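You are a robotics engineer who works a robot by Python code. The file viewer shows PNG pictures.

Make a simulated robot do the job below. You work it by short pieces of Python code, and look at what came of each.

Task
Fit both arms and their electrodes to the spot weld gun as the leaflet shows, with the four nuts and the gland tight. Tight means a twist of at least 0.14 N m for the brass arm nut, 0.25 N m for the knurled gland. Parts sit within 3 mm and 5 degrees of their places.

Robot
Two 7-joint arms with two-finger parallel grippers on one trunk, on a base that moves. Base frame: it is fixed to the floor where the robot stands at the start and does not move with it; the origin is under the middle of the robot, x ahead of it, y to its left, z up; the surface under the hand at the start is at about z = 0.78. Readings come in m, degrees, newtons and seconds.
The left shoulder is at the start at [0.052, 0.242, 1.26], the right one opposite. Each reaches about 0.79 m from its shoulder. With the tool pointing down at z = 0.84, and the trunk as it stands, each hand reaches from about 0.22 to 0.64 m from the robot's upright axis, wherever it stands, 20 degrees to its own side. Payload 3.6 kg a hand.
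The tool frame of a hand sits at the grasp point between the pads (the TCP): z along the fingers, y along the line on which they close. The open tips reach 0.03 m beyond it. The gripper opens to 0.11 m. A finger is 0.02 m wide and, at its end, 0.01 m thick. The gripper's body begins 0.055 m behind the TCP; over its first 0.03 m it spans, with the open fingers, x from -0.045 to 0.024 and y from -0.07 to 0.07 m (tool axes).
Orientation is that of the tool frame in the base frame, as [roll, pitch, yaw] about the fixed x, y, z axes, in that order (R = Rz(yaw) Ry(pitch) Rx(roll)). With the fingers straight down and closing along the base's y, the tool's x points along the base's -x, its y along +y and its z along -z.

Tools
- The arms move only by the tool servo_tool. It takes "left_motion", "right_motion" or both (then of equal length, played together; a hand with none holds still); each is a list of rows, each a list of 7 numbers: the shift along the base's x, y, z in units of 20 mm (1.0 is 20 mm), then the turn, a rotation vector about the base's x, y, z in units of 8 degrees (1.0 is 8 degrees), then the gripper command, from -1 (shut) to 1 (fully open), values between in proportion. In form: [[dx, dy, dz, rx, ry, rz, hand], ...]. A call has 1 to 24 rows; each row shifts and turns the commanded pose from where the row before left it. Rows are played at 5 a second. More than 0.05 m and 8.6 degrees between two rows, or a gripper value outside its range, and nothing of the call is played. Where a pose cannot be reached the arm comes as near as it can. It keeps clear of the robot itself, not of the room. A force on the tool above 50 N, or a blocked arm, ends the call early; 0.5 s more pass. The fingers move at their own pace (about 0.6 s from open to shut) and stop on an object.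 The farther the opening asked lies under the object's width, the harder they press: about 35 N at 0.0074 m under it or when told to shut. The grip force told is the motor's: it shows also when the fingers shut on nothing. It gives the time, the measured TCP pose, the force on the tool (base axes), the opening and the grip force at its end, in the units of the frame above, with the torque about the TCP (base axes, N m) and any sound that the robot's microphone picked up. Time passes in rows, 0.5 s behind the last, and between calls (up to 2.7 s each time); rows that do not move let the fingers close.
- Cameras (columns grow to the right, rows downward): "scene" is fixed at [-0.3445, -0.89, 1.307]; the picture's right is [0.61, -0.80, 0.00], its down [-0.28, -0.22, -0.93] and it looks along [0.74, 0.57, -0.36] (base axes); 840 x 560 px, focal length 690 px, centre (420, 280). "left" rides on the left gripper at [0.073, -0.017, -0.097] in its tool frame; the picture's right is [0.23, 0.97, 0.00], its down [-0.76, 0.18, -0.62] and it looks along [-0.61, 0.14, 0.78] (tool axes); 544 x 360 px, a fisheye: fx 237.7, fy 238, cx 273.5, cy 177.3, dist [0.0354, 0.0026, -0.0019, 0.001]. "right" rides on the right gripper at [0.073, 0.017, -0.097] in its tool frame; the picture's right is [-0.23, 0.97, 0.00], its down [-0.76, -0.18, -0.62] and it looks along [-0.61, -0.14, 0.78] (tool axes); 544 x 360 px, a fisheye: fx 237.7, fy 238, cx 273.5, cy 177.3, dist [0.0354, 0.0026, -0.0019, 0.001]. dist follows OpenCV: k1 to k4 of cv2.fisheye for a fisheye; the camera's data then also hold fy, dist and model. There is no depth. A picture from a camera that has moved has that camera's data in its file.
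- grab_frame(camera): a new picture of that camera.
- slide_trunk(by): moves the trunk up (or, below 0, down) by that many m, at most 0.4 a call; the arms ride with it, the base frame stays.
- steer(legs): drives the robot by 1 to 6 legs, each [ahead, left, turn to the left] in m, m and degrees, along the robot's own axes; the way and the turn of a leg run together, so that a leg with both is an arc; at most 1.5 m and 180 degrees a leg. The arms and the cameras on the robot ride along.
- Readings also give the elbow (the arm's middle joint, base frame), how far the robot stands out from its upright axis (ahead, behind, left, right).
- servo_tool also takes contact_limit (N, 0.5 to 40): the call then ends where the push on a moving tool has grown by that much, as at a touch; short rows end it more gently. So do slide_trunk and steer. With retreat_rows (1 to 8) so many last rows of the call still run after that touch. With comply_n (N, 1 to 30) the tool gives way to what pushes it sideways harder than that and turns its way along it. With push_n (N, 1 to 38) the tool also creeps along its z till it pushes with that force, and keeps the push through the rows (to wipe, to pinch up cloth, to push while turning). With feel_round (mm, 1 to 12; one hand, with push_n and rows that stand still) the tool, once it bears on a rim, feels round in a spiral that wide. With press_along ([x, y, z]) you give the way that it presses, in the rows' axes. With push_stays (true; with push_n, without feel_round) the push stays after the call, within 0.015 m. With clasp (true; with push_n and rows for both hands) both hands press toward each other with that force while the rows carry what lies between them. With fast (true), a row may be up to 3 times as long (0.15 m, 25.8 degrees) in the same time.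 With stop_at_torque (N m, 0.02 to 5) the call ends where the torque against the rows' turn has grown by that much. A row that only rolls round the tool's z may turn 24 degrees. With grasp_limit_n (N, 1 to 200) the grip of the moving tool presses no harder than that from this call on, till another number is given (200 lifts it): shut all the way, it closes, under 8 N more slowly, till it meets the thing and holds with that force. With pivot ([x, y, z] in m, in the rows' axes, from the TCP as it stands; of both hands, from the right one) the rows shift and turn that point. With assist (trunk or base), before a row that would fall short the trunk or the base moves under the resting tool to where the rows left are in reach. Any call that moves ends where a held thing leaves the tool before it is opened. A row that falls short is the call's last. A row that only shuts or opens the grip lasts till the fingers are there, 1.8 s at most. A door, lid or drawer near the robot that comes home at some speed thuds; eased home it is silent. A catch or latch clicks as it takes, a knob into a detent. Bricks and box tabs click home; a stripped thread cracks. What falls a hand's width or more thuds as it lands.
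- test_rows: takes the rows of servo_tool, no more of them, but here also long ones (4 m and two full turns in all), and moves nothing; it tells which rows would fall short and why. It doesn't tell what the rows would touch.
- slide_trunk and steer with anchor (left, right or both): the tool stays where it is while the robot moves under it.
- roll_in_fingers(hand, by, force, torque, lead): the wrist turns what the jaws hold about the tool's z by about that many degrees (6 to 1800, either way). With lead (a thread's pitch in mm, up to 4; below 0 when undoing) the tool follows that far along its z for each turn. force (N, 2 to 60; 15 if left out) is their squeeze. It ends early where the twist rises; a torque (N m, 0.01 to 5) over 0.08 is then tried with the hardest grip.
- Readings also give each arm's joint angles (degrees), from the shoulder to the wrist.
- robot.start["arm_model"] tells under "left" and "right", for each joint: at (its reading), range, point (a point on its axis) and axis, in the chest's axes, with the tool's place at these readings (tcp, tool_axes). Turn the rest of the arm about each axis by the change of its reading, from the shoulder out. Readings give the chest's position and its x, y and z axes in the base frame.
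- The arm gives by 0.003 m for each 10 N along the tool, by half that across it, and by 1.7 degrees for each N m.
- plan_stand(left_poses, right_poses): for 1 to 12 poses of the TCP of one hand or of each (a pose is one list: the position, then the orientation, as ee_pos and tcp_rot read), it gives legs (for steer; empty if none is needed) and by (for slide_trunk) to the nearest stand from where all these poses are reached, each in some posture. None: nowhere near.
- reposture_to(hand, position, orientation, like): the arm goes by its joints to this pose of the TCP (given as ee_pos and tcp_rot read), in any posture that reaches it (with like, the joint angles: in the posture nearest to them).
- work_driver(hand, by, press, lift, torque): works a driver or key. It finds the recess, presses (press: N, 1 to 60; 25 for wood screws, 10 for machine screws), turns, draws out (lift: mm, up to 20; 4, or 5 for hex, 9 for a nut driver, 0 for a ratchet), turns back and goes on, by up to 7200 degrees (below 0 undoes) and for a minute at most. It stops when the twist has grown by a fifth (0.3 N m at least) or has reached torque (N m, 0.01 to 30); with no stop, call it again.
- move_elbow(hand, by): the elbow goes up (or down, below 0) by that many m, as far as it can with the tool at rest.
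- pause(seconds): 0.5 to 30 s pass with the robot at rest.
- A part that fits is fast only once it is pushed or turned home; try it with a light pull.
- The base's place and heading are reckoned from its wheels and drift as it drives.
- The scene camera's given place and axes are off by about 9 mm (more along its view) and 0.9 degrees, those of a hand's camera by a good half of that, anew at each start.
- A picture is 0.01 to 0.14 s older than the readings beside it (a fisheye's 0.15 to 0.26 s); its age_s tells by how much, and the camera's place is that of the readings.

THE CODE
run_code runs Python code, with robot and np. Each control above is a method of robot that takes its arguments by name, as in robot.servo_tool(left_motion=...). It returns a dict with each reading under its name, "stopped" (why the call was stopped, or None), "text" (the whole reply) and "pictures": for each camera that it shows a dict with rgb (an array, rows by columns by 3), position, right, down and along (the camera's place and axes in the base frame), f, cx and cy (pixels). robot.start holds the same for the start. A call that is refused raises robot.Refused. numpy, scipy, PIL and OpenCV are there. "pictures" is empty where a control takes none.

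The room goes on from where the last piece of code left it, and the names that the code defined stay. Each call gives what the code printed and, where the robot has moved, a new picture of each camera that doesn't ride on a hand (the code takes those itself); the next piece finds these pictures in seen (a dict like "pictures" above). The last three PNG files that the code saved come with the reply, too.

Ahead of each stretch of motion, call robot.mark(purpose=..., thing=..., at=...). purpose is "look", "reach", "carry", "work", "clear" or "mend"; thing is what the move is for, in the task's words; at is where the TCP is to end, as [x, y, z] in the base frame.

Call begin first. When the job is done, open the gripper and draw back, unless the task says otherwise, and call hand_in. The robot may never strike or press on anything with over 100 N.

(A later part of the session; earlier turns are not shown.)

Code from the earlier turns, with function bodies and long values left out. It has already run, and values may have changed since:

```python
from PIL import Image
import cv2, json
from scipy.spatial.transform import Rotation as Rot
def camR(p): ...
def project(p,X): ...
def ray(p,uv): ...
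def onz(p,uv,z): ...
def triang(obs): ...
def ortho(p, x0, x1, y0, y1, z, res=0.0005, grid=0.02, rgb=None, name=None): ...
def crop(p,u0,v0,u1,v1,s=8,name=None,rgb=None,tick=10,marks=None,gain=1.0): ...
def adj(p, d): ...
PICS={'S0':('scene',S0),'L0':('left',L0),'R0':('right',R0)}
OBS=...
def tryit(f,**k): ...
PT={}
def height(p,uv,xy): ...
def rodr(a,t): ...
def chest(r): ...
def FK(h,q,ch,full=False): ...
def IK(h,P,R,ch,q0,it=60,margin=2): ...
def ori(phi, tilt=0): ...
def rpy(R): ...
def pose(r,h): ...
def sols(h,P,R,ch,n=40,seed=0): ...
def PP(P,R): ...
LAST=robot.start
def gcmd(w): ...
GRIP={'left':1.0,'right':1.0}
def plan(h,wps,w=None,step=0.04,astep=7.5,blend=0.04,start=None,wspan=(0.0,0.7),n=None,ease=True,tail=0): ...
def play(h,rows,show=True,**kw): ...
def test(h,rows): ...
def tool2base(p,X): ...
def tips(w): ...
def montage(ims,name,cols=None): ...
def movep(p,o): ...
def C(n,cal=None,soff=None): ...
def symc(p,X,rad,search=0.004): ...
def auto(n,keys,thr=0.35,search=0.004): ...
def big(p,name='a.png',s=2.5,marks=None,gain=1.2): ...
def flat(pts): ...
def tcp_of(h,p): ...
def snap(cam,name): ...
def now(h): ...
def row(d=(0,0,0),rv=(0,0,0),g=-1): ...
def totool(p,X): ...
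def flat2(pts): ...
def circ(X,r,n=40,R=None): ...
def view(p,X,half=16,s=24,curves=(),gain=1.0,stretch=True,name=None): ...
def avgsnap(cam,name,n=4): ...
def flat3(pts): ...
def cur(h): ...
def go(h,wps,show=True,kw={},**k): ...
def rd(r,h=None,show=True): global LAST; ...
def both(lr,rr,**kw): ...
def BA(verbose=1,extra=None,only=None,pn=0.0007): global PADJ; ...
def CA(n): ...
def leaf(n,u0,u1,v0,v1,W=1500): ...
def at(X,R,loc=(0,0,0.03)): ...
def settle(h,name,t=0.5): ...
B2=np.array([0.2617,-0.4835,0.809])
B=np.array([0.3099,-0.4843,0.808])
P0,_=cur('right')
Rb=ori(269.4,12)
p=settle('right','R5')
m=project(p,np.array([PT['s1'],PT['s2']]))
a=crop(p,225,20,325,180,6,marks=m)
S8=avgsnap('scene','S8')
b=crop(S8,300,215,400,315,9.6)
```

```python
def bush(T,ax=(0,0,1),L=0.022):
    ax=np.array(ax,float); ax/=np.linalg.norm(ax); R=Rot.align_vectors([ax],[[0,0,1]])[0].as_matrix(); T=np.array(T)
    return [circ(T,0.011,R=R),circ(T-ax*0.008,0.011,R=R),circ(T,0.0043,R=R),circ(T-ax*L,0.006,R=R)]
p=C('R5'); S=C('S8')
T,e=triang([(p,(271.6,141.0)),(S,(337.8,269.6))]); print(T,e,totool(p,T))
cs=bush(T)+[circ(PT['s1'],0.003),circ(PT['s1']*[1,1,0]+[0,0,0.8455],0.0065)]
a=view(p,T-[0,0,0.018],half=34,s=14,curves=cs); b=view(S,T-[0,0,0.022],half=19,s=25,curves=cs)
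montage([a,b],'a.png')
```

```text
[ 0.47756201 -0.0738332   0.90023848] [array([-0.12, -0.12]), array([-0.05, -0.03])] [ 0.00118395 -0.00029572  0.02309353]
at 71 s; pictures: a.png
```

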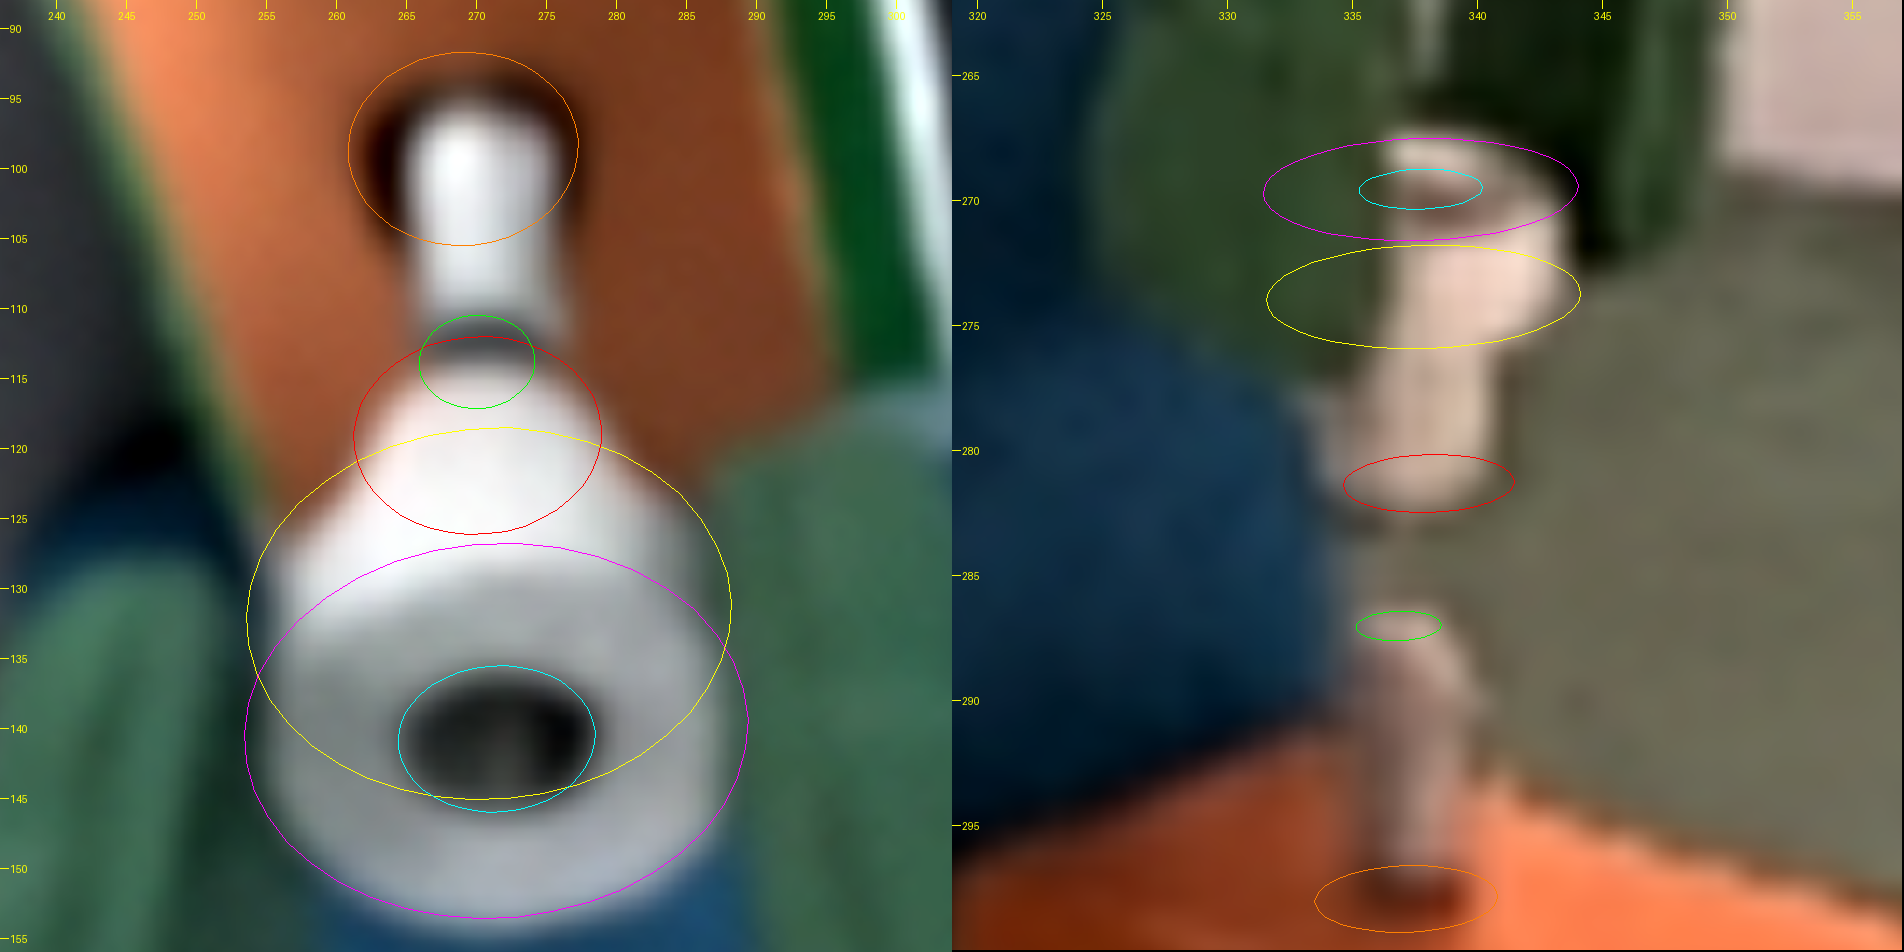

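```python
def rel(h,d=(0,0,0),rv=(0,0,0),piv=(0,0,0),n=3,g=None):
    """rows that shift by d and turn by rv (deg) about a point piv (base-axes offset from the TCP)"""
    g=GRIP[h] if g is None else g; rows=[]; piv=np.array(piv,float); dR=Rot.from_rotvec(np.radians(rv)/n)
    for i in range(n):
        p2=dR.apply(piv); rows.append(row(np.array(d)/n+piv-p2,np.array(rv)/n,g)); piv=p2
    return rows
rows=rel('right',(0,0,-0.006),(-4,0,0),piv=(0.0003,0.0083,-0.0465),n=3)+[row()]*2
r=play('right',rows,contact_limit=5)
p=settle('right','R6'); print(p['tcp'][0].round(4),rpy(p['tcp'][1]).round(2), LAST['right_ee_pos'])
S8=avgsnap('scene','S8'); S=C('S8')
TL=np.array([0.0000,-0.0003,0.0252]); T=tool2base(p,TL); print(T)
cs=bush(T,(0,-0.05,1))+[circ(PT['s1'],0.003),circ(PT['s1']*[1,1,0]+[0,0,0.8455],0.0065)]
a=view(p,T-[0,0,0.018],half=34,s=14,curves=cs); b=view(S,T-[0,0,0.018],half=19,s=25,curves=cs)
montage([a,b],'a.png')
```

```text
t=72.4 right P [ 0.4769 -0.0724  0.9196] rpy [-179.6, 8.2, -90.3] F [0.4, -0.2, 0.5] T [-0.03, 0.0, 0.0] w 0.0209 gf 17.4 q [63, 5, -70, 75, 92, -107, 7] el [ 0.32 -0.34  1.1 ]
  | right joints allow a turn about the tool's z of: [160.0, -170.0]
  | stopped in row 5 (right hand): the force on the tool changed by as much as was asked; the commanded pose now lies on the row's line, as far along as the tool got
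[ 0.4782 -0.0729  0.9194] [-179.55    7.97  -90.41] [0.477, -0.0725, 0.9196]
[ 0.47870493 -0.06936994  0.89449398]
at 73 s; pictures: scene, a.png
```

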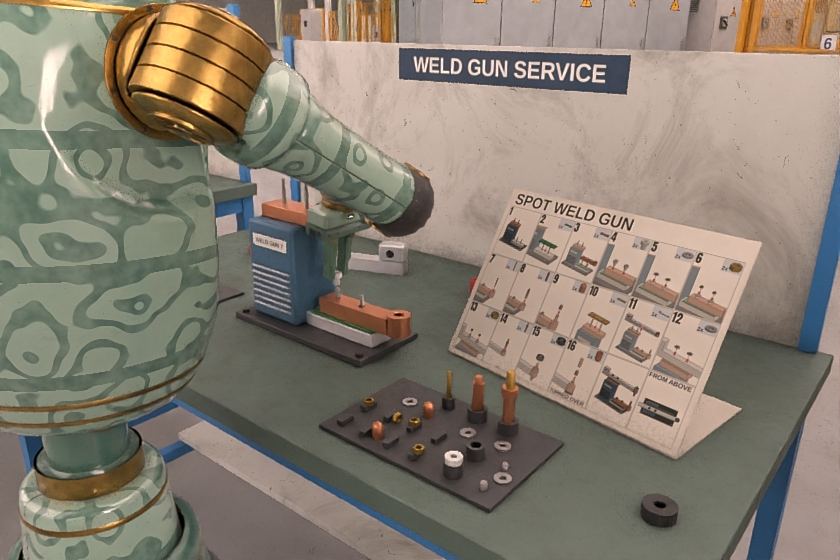

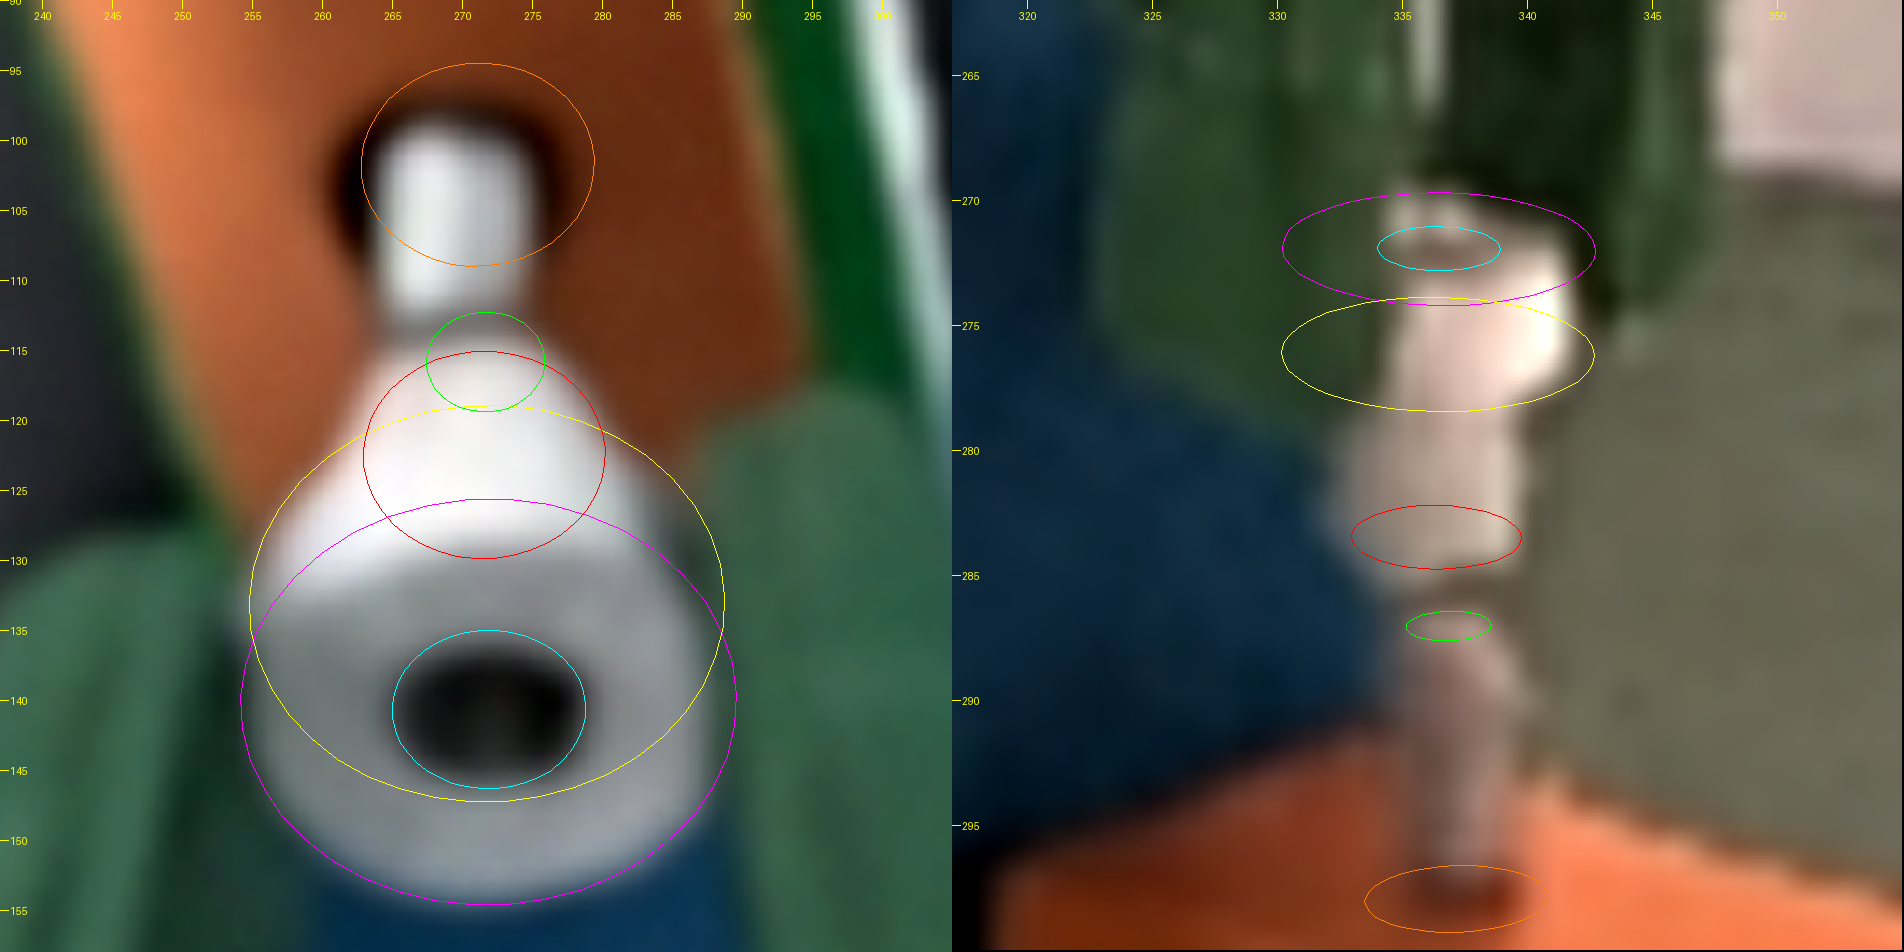

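```python
rows=[row((0.0007,-0.0018,0)),row()]+[row((0,0,-0.0015))]*7
r=play('right',rows,contact_limit=4)
p=settle('right','R7'); print(p['tcp'][0].round(4),rpy(p['tcp'][1]).round(2), LAST['right_ee_pos'],LAST['right_force'])
S8=avgsnap('scene','S8'); S=C('S8')
T=tool2base(p,TL); print(T)
a=view(p,T-[0,0,0.018],half=34,s=14); b=view(S,T-[0,0,0.014],half=19,s=25,curves=[circ(PT['s1'],0.003)])
montage([a,b],'a.png')
```

```text
t=75.0 right P [ 0.4797 -0.0736  0.9103] rpy [-179.6, 8.2, -90.3] F [-0.2, 1.2, -0.5] T [0.02, 0.01, -0.02] w 0.0209 gf 18.2 q [62, 4, -70, 74, 90, -106, 5] el [ 0.32 -0.34  1.09]
  | right joints allow a turn about the tool's z of: [160.0, -170.0]
[ 0.4784 -0.0738  0.9081] [-179.58    7.92  -90.39] [0.4797, -0.0736, 0.9103] [0.4, 0.1, 0.7]
[ 0.47891353 -0.07036977  0.88309787]
at 76 s; pictures: scene, a.png
```

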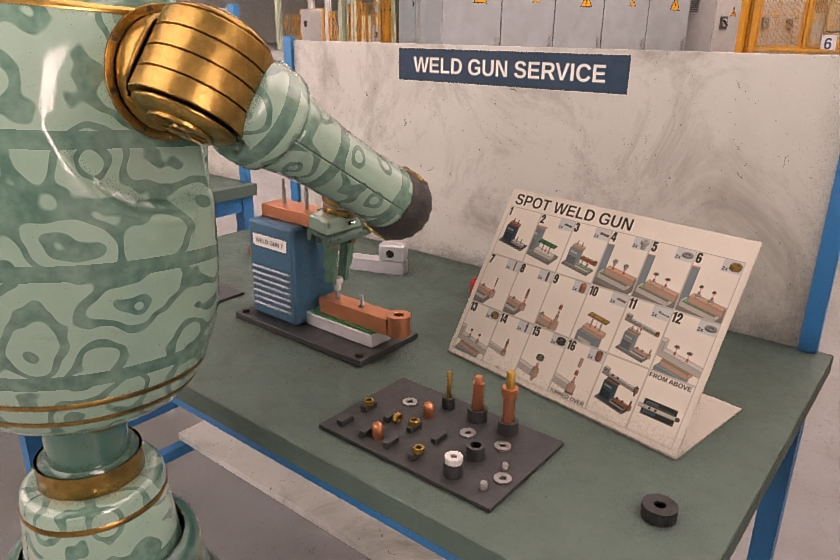

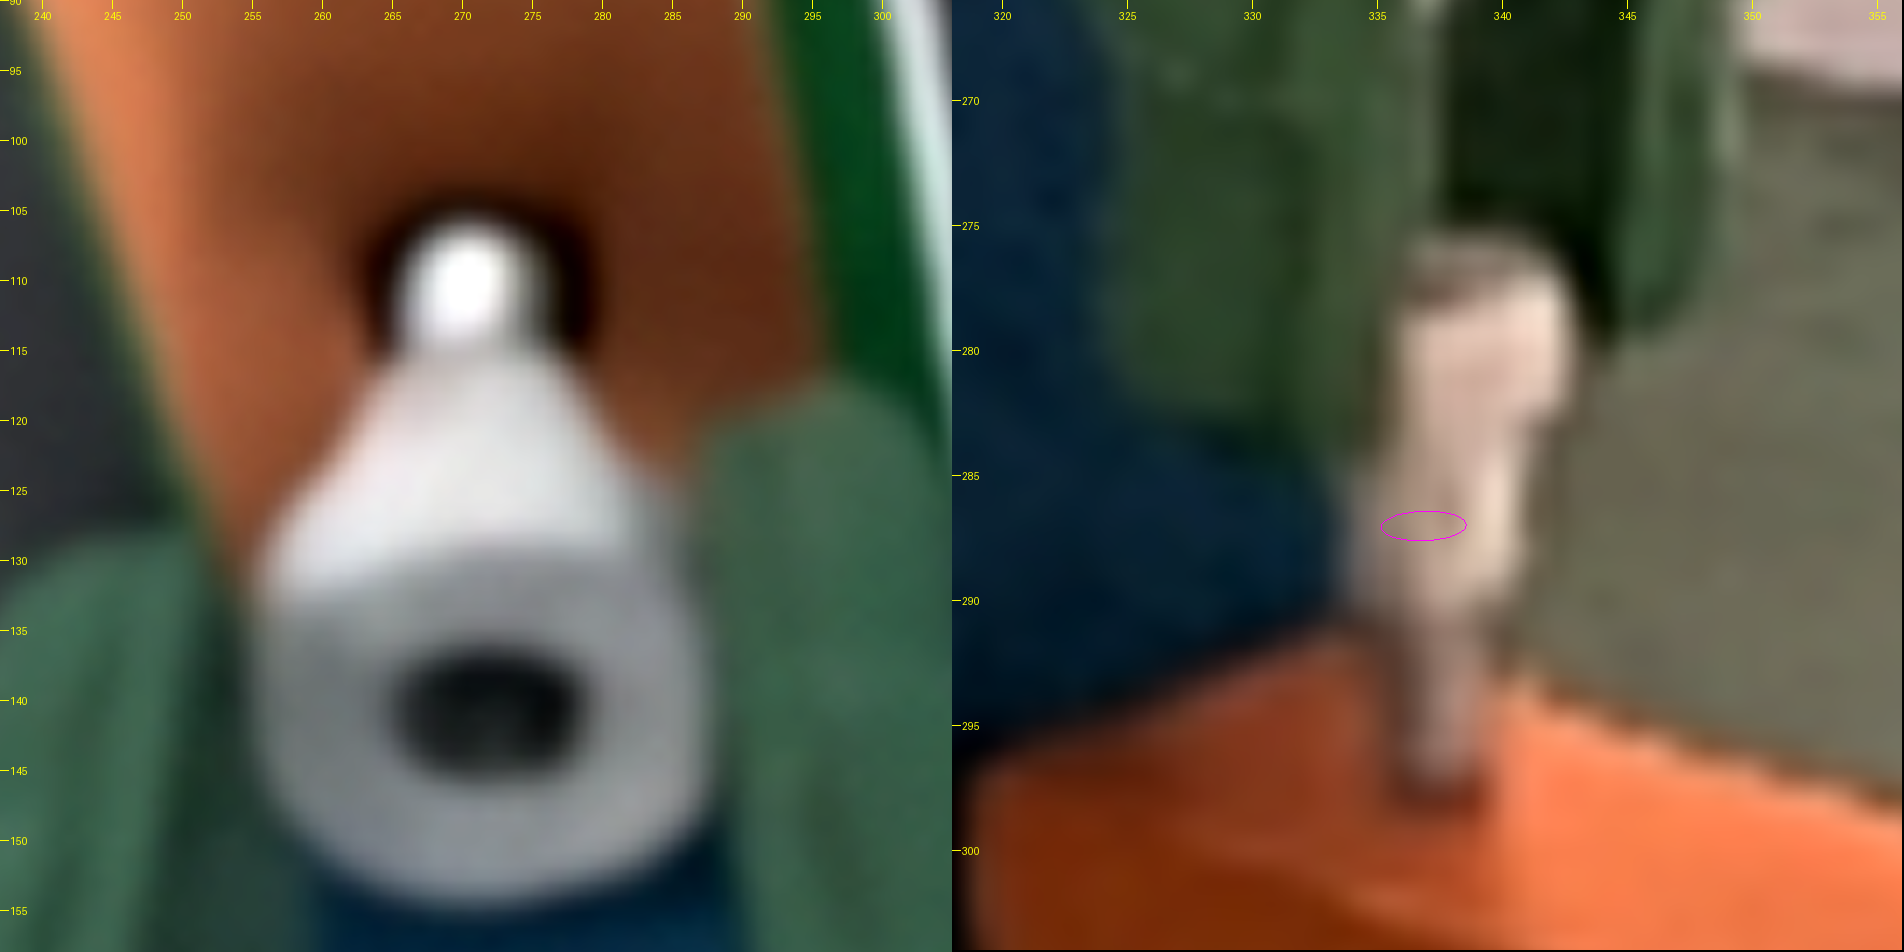

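```python
rows=[row((0,0.0001,-0.003))]*5+[row((0,0,-0.002))]*10
r=play('right',rows,contact_limit=8)
p=settle('right','R8'); print(p['tcp'][0].round(4),rpy(p['tcp'][1]).round(2), LAST['right_ee_pos'],LAST['right_force'])
S8=avgsnap('scene','S8'); S=C('S8')
T=tool2base(p,TL); print(T)
a=view(p,T-[0,0,0.008],half=34,s=14); b=view(S,T-[0,0,0.004],half=19,s=25,curves=[circ(PT['s1'],0.003)])
montage([a,b],'a.png')
```

```text
t=77.7 right P [ 0.4784 -0.0729  0.8947] rpy [-179.6, 8.2, -90.3] F [0.3, -0.4, 1.0] T [-0.04, 0.0, -0.01] w 0.0209 gf 17.2 q [60, 4, -70, 72, 88, -103, 3] el [ 0.31 -0.34  1.09]
  | right joints allow a turn about the tool's z of: [170.0, -170.0]
  | stopped in row 9 (right hand): the force on the tool changed by as much as was asked; the commanded pose now lies on the row's line, as far along as the tool got
[ 0.4773 -0.0729  0.8906] [-179.59    7.8   -90.36] [0.4784, -0.0728, 0.8947] [0.2, -2.6, 0.9]
[ 0.47784005 -0.06949654  0.86560333]
at 78 s; pictures: scene, a.png
```

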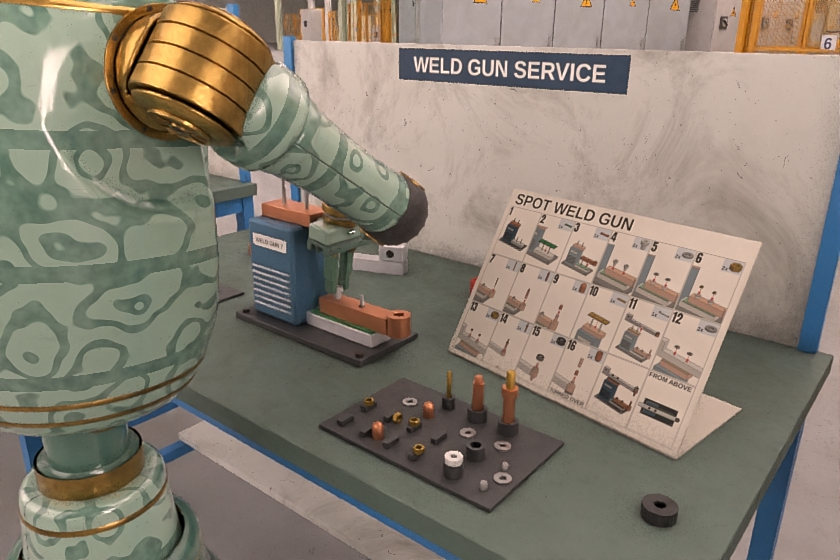

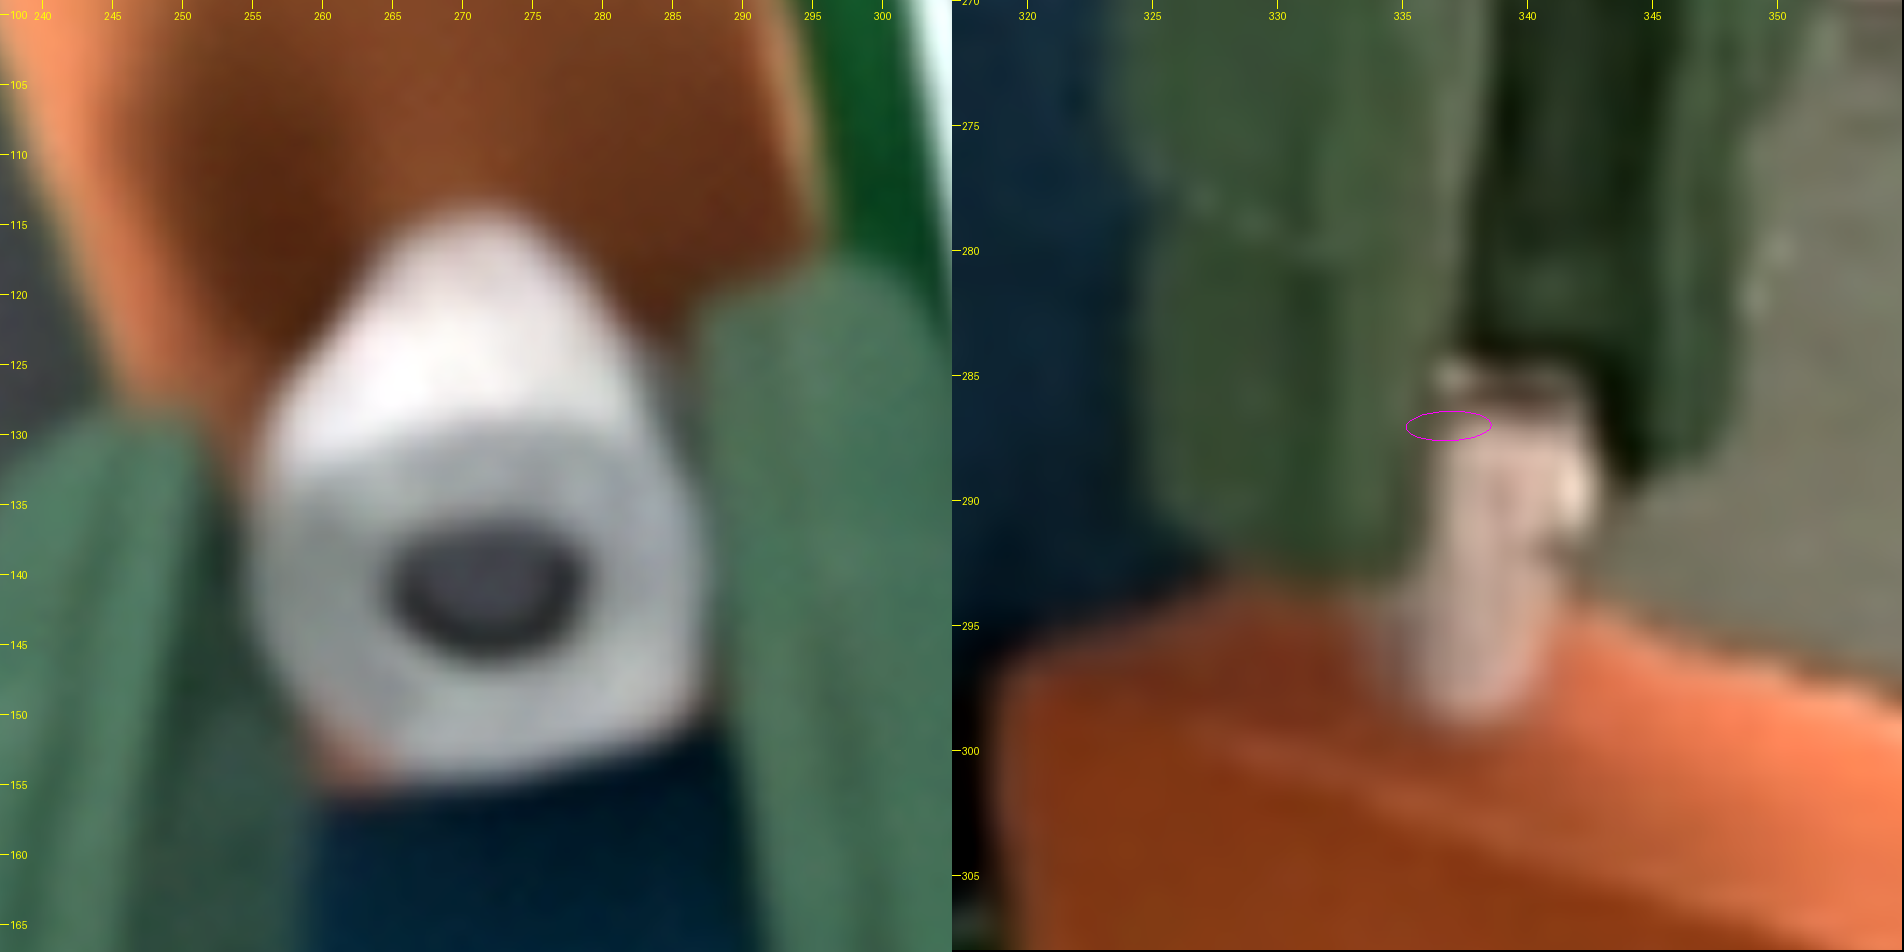

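```python
robot.mark(purpose='work',thing='first white insulating bush',at=[0.478,-0.073,0.879])
r=play('right',[row()]*3,push_n=10,feel_round=2,press_along=[0,0,-1]); print(r['text'][-600:])
def look2(name,X,half=34,hs=19,curves=(),hand='right',pause=True):
    p=settle(hand,name) if pause else (avgsnap(hand,name) and C(name))
    print('cam tcp',p['tcp'][0].round(4),rpy(p['tcp'][1]).round(2),'read',LAST[hand+'_ee_pos'],'F',LAST[hand+'_force'],'T',LAST[hand+'_wrist_torque'],'w',LAST[hand+'_grip_width'])
    avgsnap('scene','S8'); S=C('S8')
    montage([view(p,X,half=half,s=460//half,curves=curves),view(S,X,half=hs,s=460//hs,curves=curves)],'a.png'); return p
p=look2('R9',[0.478,-0.07,0.855])
```

```text
t=95.2 right P [ 0.4774 -0.0728  0.8924] rpy [-179.1, 8.1, -90.6] F [5.6, -1.4, 9.5] T [0.03, -0.13, -0.01] w 0.0209 gf 17.7 q [60, 4, -71, 72, 87, -103, 4] el [ 0.31 -0.34  1.08]
  | right joints allow a turn about the tool's z of: [170.0, -170.0]
  | the right tool went since the first touch: [-0.0007, 0.0, -0.001]
0.03, -0.13, -0.01]
right_grip_width: 0.0209
right_gripper_force: 17.7
right_joint angles: [60.1, 4.3, -70.7, 72.5, 87.1, -102.8, 3.6]
right_elbow: [0.3136, -0.3417, 1.0843]
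right joints allow a turn about the tool's z of: [170.0, -170.0]
the right tool went since the first touch: [-0.0007, 0.0, -0.001]
trunk travel left (down, up): [-0.373, 0.39]
robot x, y, heading: [-0.0008, -0.101, 0.1]
stands out: [0.533, 0.27, 0.61, 0.309]
chest position: [0.0327, -0.1023, 1.2586]
chest axes: [[0.9959, -0.002, -0.0908], [0.002, 1.0, -0.0003], [0.0908, 0.0001, 0.9959]]
stops so far: 1, the hardest at 54 N
cam tcp [ 0.4767 -0.0733  0.8912] [-179.14    7.76  -90.7 ] read [0.4774, -0.0728, 0.8924] F [5.4, 0.0, 9.2] T [0.07, -0.2, 0.0] w 0.0209
at 96 s; pictures: scene, a.png
```

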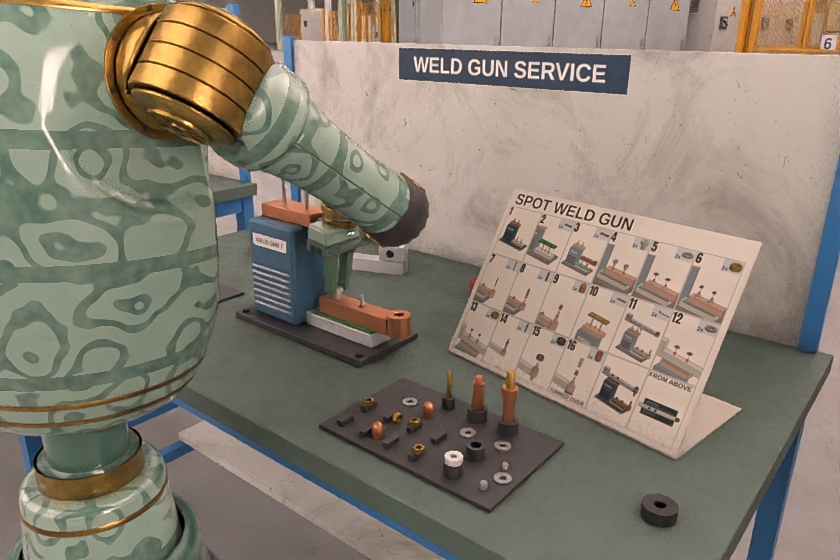

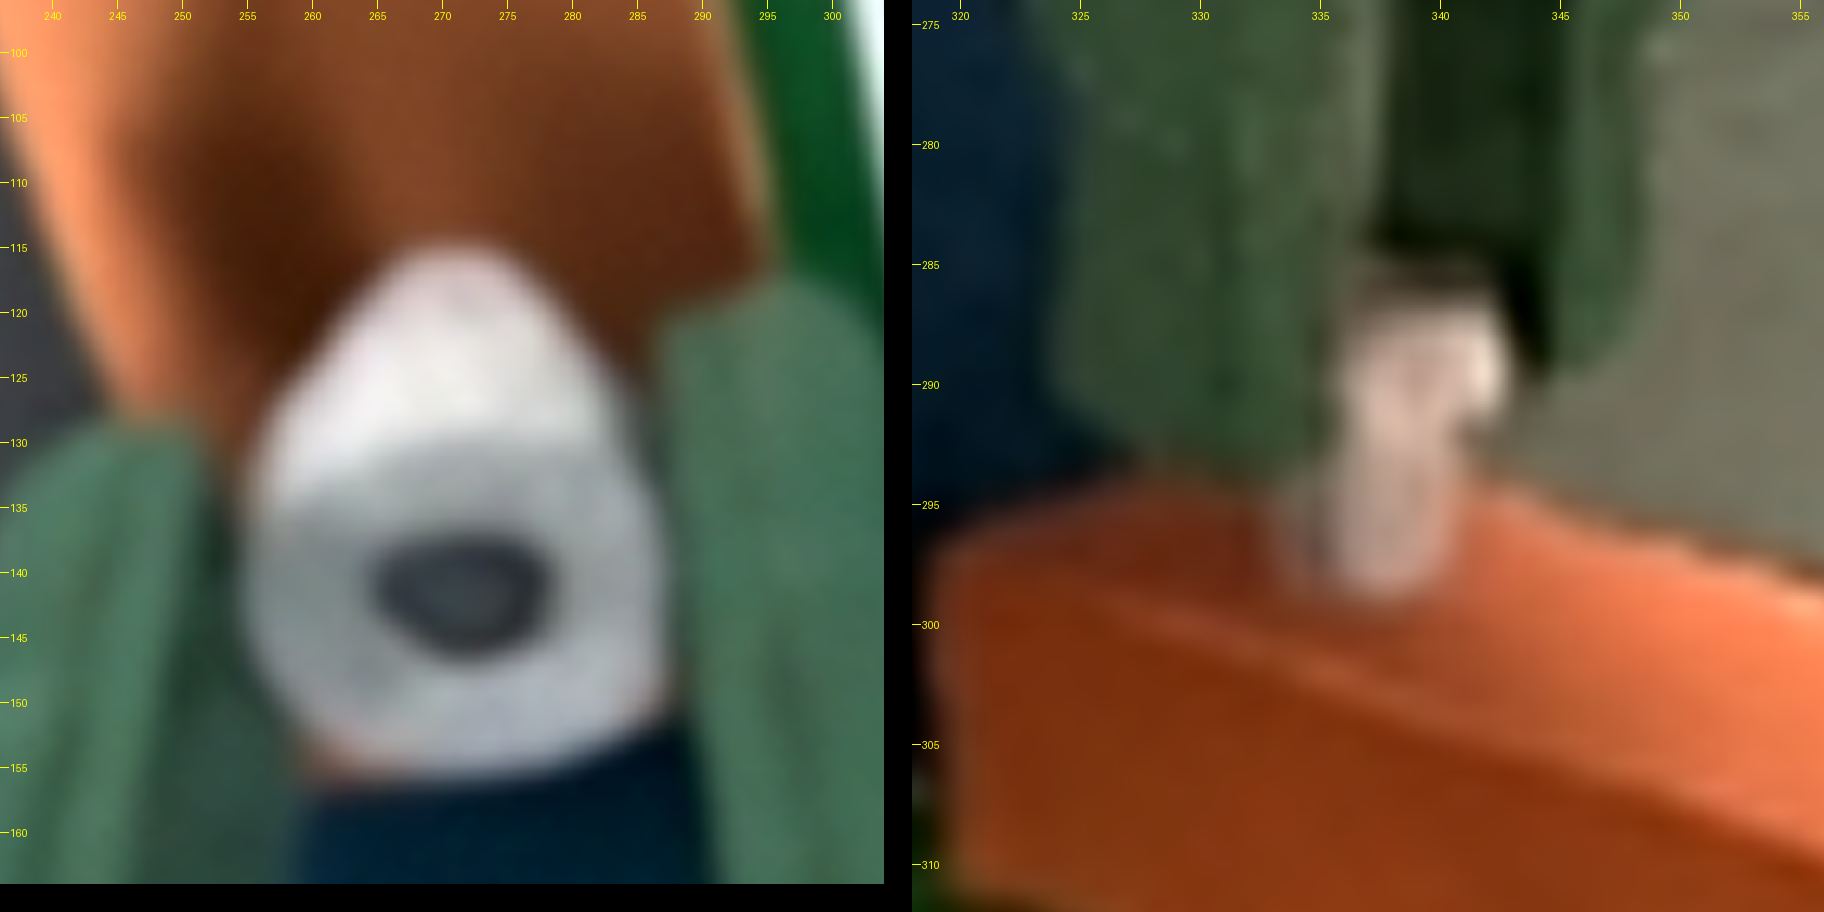

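```python
ims=[]
for n in('R5','R7','R9','L20'):
    p=C(n); zt=0.8455
    im=ortho(p,0.464,0.490,-0.143,-0.112,zt,res=0.00005,grid=0.005)
    a=np.array(im).astype(float); im=Image.fromarray(np.clip(a/a[60:-30,60:-30].max()*280,0,255).astype(np.uint8)); ims.append(im)
    print(n,p['position'].round(4))
montage(ims,'a.png',2)
```

```text
R5 [ 0.4591 -0.1697  1.0086]
R7 [ 0.4602 -0.1594  1.0002]
R9 [ 0.4573 -0.1585  0.9834]
L20 [ 0.4868 -0.2134  1.0164]
at 96 s; pictures: a.png
```

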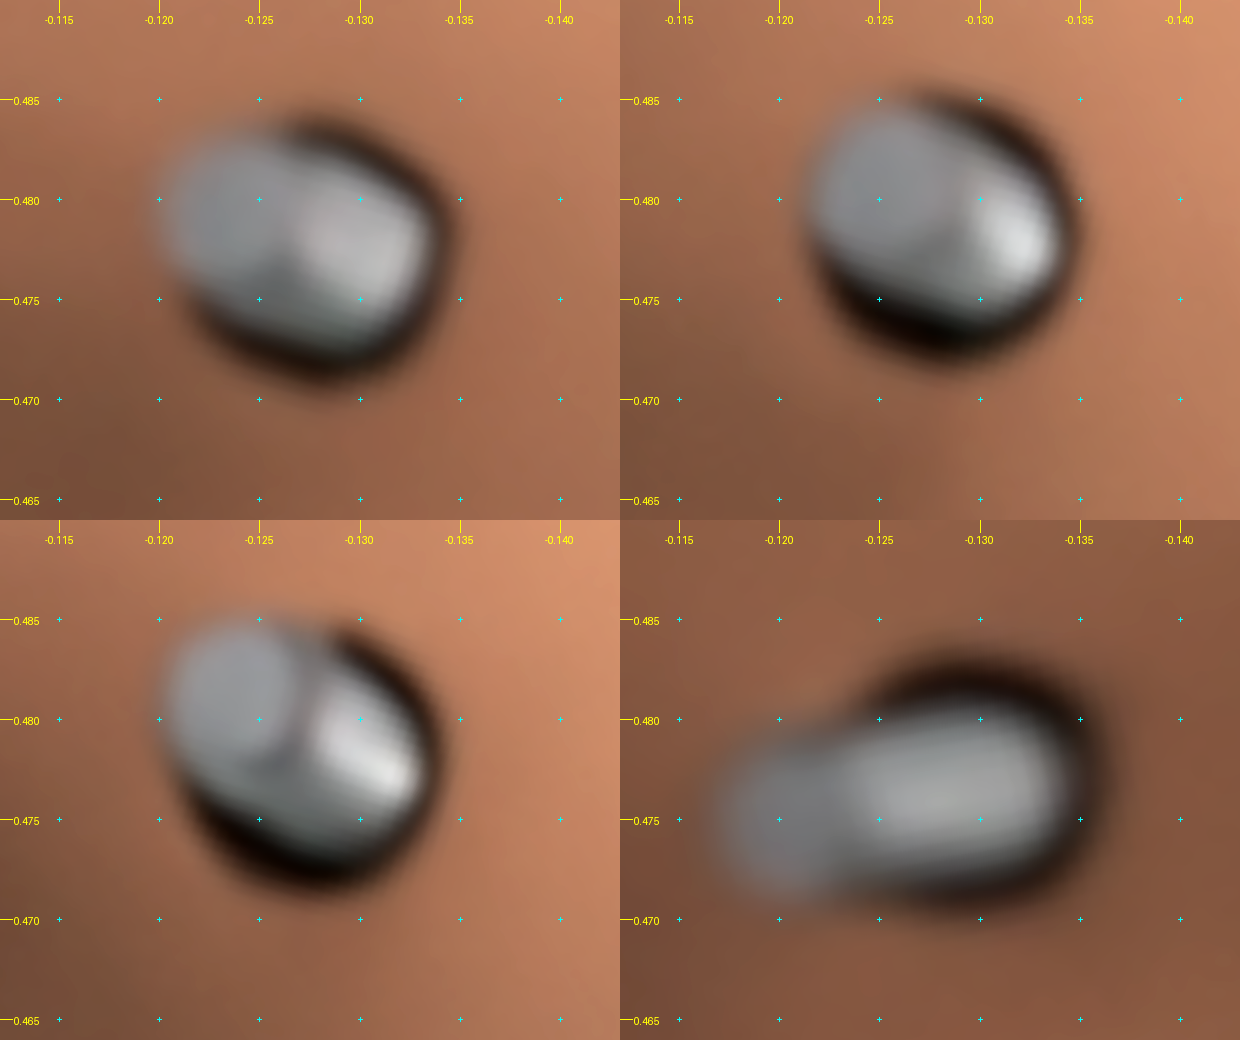

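```python
robot.mark(purpose='mend',thing='copper lower arm',at=[0.478,-0.108,0.858])
r=play('right',[row((0.0008,0,0.0025)),row(g=gcmd(0.03)),row(g=gcmd(0.045)),row(g=gcmd(0.052))],show=False)
r=go('right',[([0.4778,-0.10,0.89],ori(269.4,4)),([0.4778,-0.108,0.858],ori(269.4,0))],step=0.012,blend=0.015,tail=1,kw=dict(contact_limit=8))
p=look2('R10',[0.478,-0.095,0.85],half=70,hs=36)
```

```text
t=99.5 right P [ 0.4771 -0.1097  0.8574] rpy [-180.0, 0.0, -90.6] F [-0.3, 0.0, 0.8] T [-0.01, -0.01, 0.01] w 0.0522 gf 0.1 q [59, 5, -74, 68, 86, -106, 3] el [ 0.31 -0.34  1.08]
  | right joints allow a turn about the tool's z of: [170.0, -170.0]
cam tcp [ 0.4768 -0.1086  0.8569] [-179.94   -0.17  -90.7 ] read [0.4771, -0.1099, 0.8574] F [0.4, 0.6, -0.7] T [0.01, 0.03, -0.01] w 0.0522
at 100 s; pictures: scene, a.png
```

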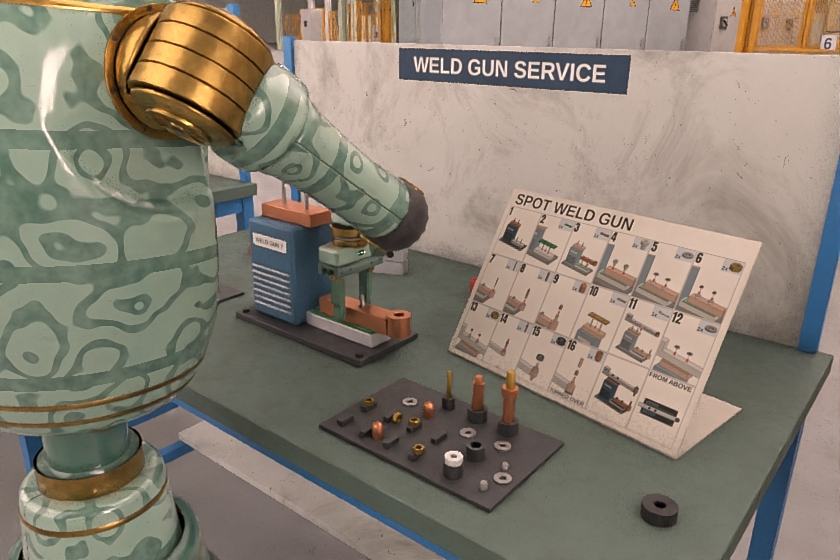

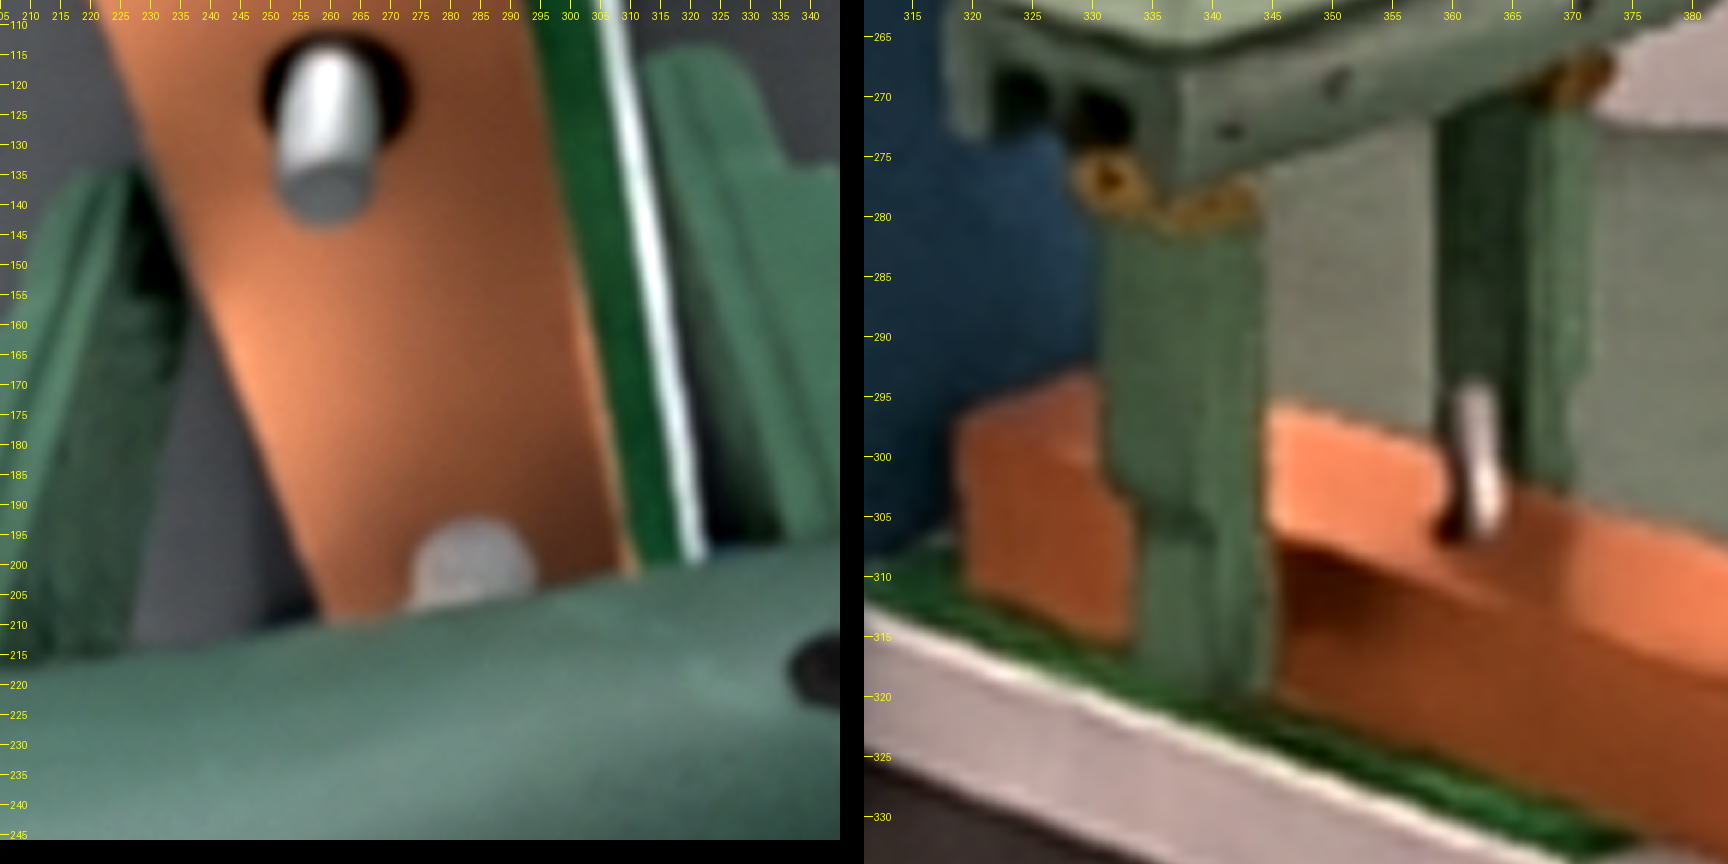

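```python
def oview(p,X,z,half=0.014,res=0.00005):
    im=ortho(p,X[0]-half,X[0]+half,X[1]-half,X[1]+half,z,res=res,grid=0.005)
    a=np.array(im).astype(float); return Image.fromarray(np.clip(a/np.percentile(a[60:-30,60:-30],99.5)*250,0,255).astype(np.uint8))
i0=oview(C('R10'),(0.477,-0.126),0.8455); print(C('R10')['position'])
r=play('right',[row((0.0004,0,0),g=gcmd(0.04)),row(g=-1),row(g=-1),row(g=-1)],grasp_limit_n=25)
p=settle('right','R11'); i1=oview(p,(0.477,-0.126),0.8455); print(p['position'],LAST['right_force'])
r=play('right',[row((0,-0.0006,0.0005))]*3+[row()]*2)
p=settle('right','R12'); i2=oview(p,(0.477,-0.126),0.8455); print(p['position'],LAST['right_force'])
montage([i0,i1,i2],'a.png'); crop(p,220,100,340,220,6,'b.png')
```

```text
[ 0.4589771  -0.18024672  0.96027615]
t=101.4 right P [ 0.4777 -0.1071  0.8585] rpy [-180.0, 0.0, -90.5] F [-2.1, -0.7, 1.3] T [0.0, -0.04, 0.0] w 0.036 gf 21.0 q [59, 5, -74, 68, 86, -106, 3] el [ 0.31 -0.34  1.08]
  | right joints allow a turn about the tool's z of: [170.0, -170.0]
[ 0.45958291 -0.1807441   0.96017562] [-2.3, -0.7, 0.7]
t=103.0 right P [ 0.4777 -0.1072  0.8586] rpy [-180.0, 0.1, -90.5] F [0.6, 3.5, 0.3] T [0.05, -0.03, -0.03] w 0.036 gf 20.9 q [59, 5, -74, 68, 86, -106, 3] el [ 0.31 -0.34  1.08]
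  | right joints allow a turn about the tool's z of: [170.0, -170.0]
[ 0.45958146 -0.18115447  0.96007783] [-0.1, 3.1, 0.4]
at 104 s; pictures: scene, a.png, b.png
```

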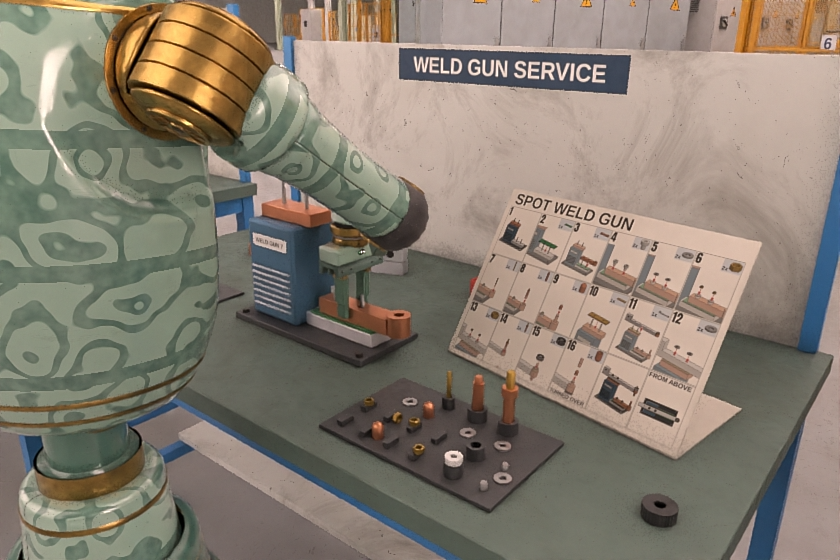

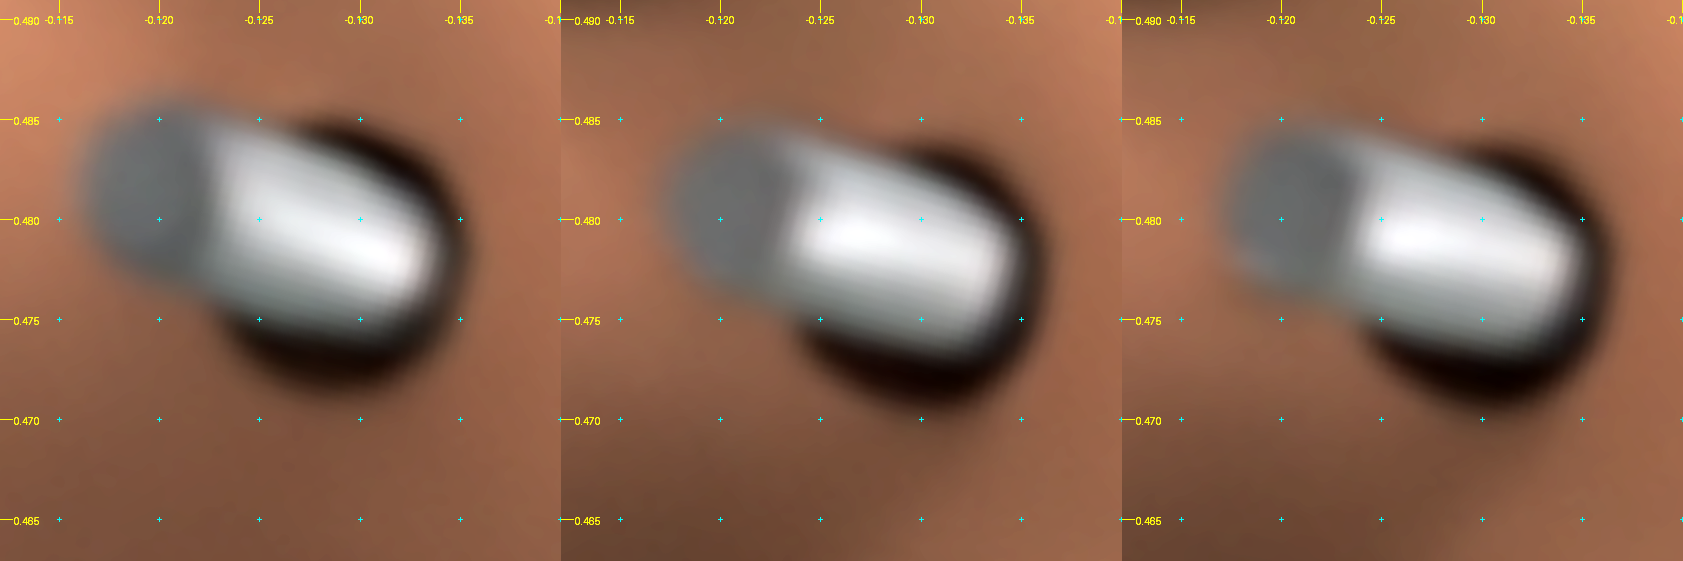

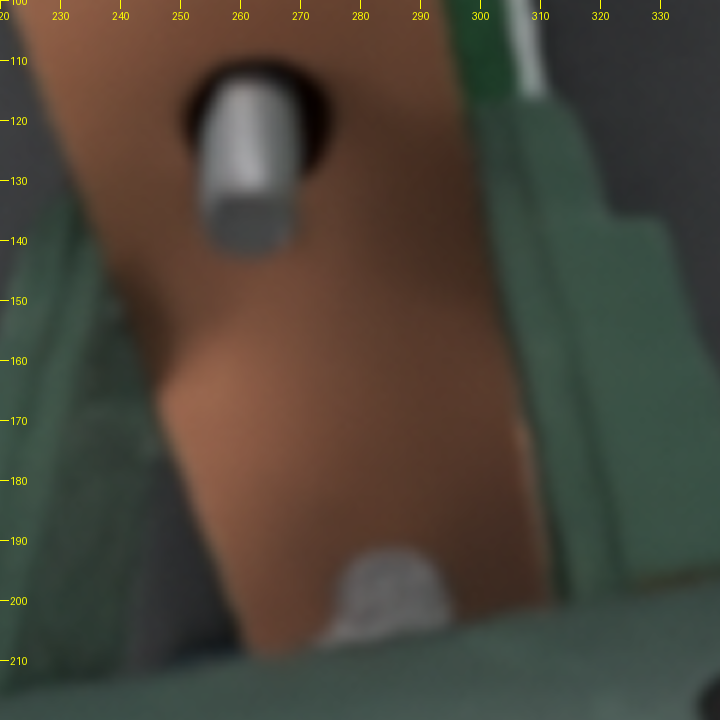

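```python
def patch(p,box): return p['rgb'][box[1]:box[3],box[0]:box[2]].astype(np.float32).mean(2)
def shift_of(a,b,box,s=4):
    A=patch(a,box); B=patch(b,(box[0]-s,box[1]-s,box[2]+s,box[3]+s))
    A=cv2.resize(A,None,fx=8,fy=8,interpolation=cv2.INTER_CUBIC); B=cv2.resize(B,None,fx=8,fy=8,interpolation=cv2.INTER_CUBIC)
    m=cv2.matchTemplate(B,A,cv2.TM_CCOEFF_NORMED); _,q,_,l=cv2.minMaxLoc(m); return np.array(l)/8-s,round(q,2)
ref=PICS['R12'][1]
def flange(p): return p['rgb'][186:190,272:278].astype(float).mean((0,1)).round()
for i in range(7):
    r=play('right',[row((0,-0.0006,0.0003)),row(),row()],show=False)
    q=avgsnap('right','R13'); d,qq=shift_of(ref,q,(252,128,271,147)); print(i,r['right_force'],d,qq,flange(q))
    c=flange(q)
    if d[1]>1.9 or c[2]>0.85*c[0]: break
p=C('R13'); montage([oview(p,(0.477,-0.126),0.8455),crop(p,220,100,340,220,5)],'a.png')
```

```text
0 [1.9, 3.5, 0.4] [-0.5    0.625] 0.99 [88. 58. 44.]
1 [-0.2, 2.8, -1.5] [0.    2.125] 0.98 [96. 64. 50.]
at 105 s; pictures: scene, a.png
```

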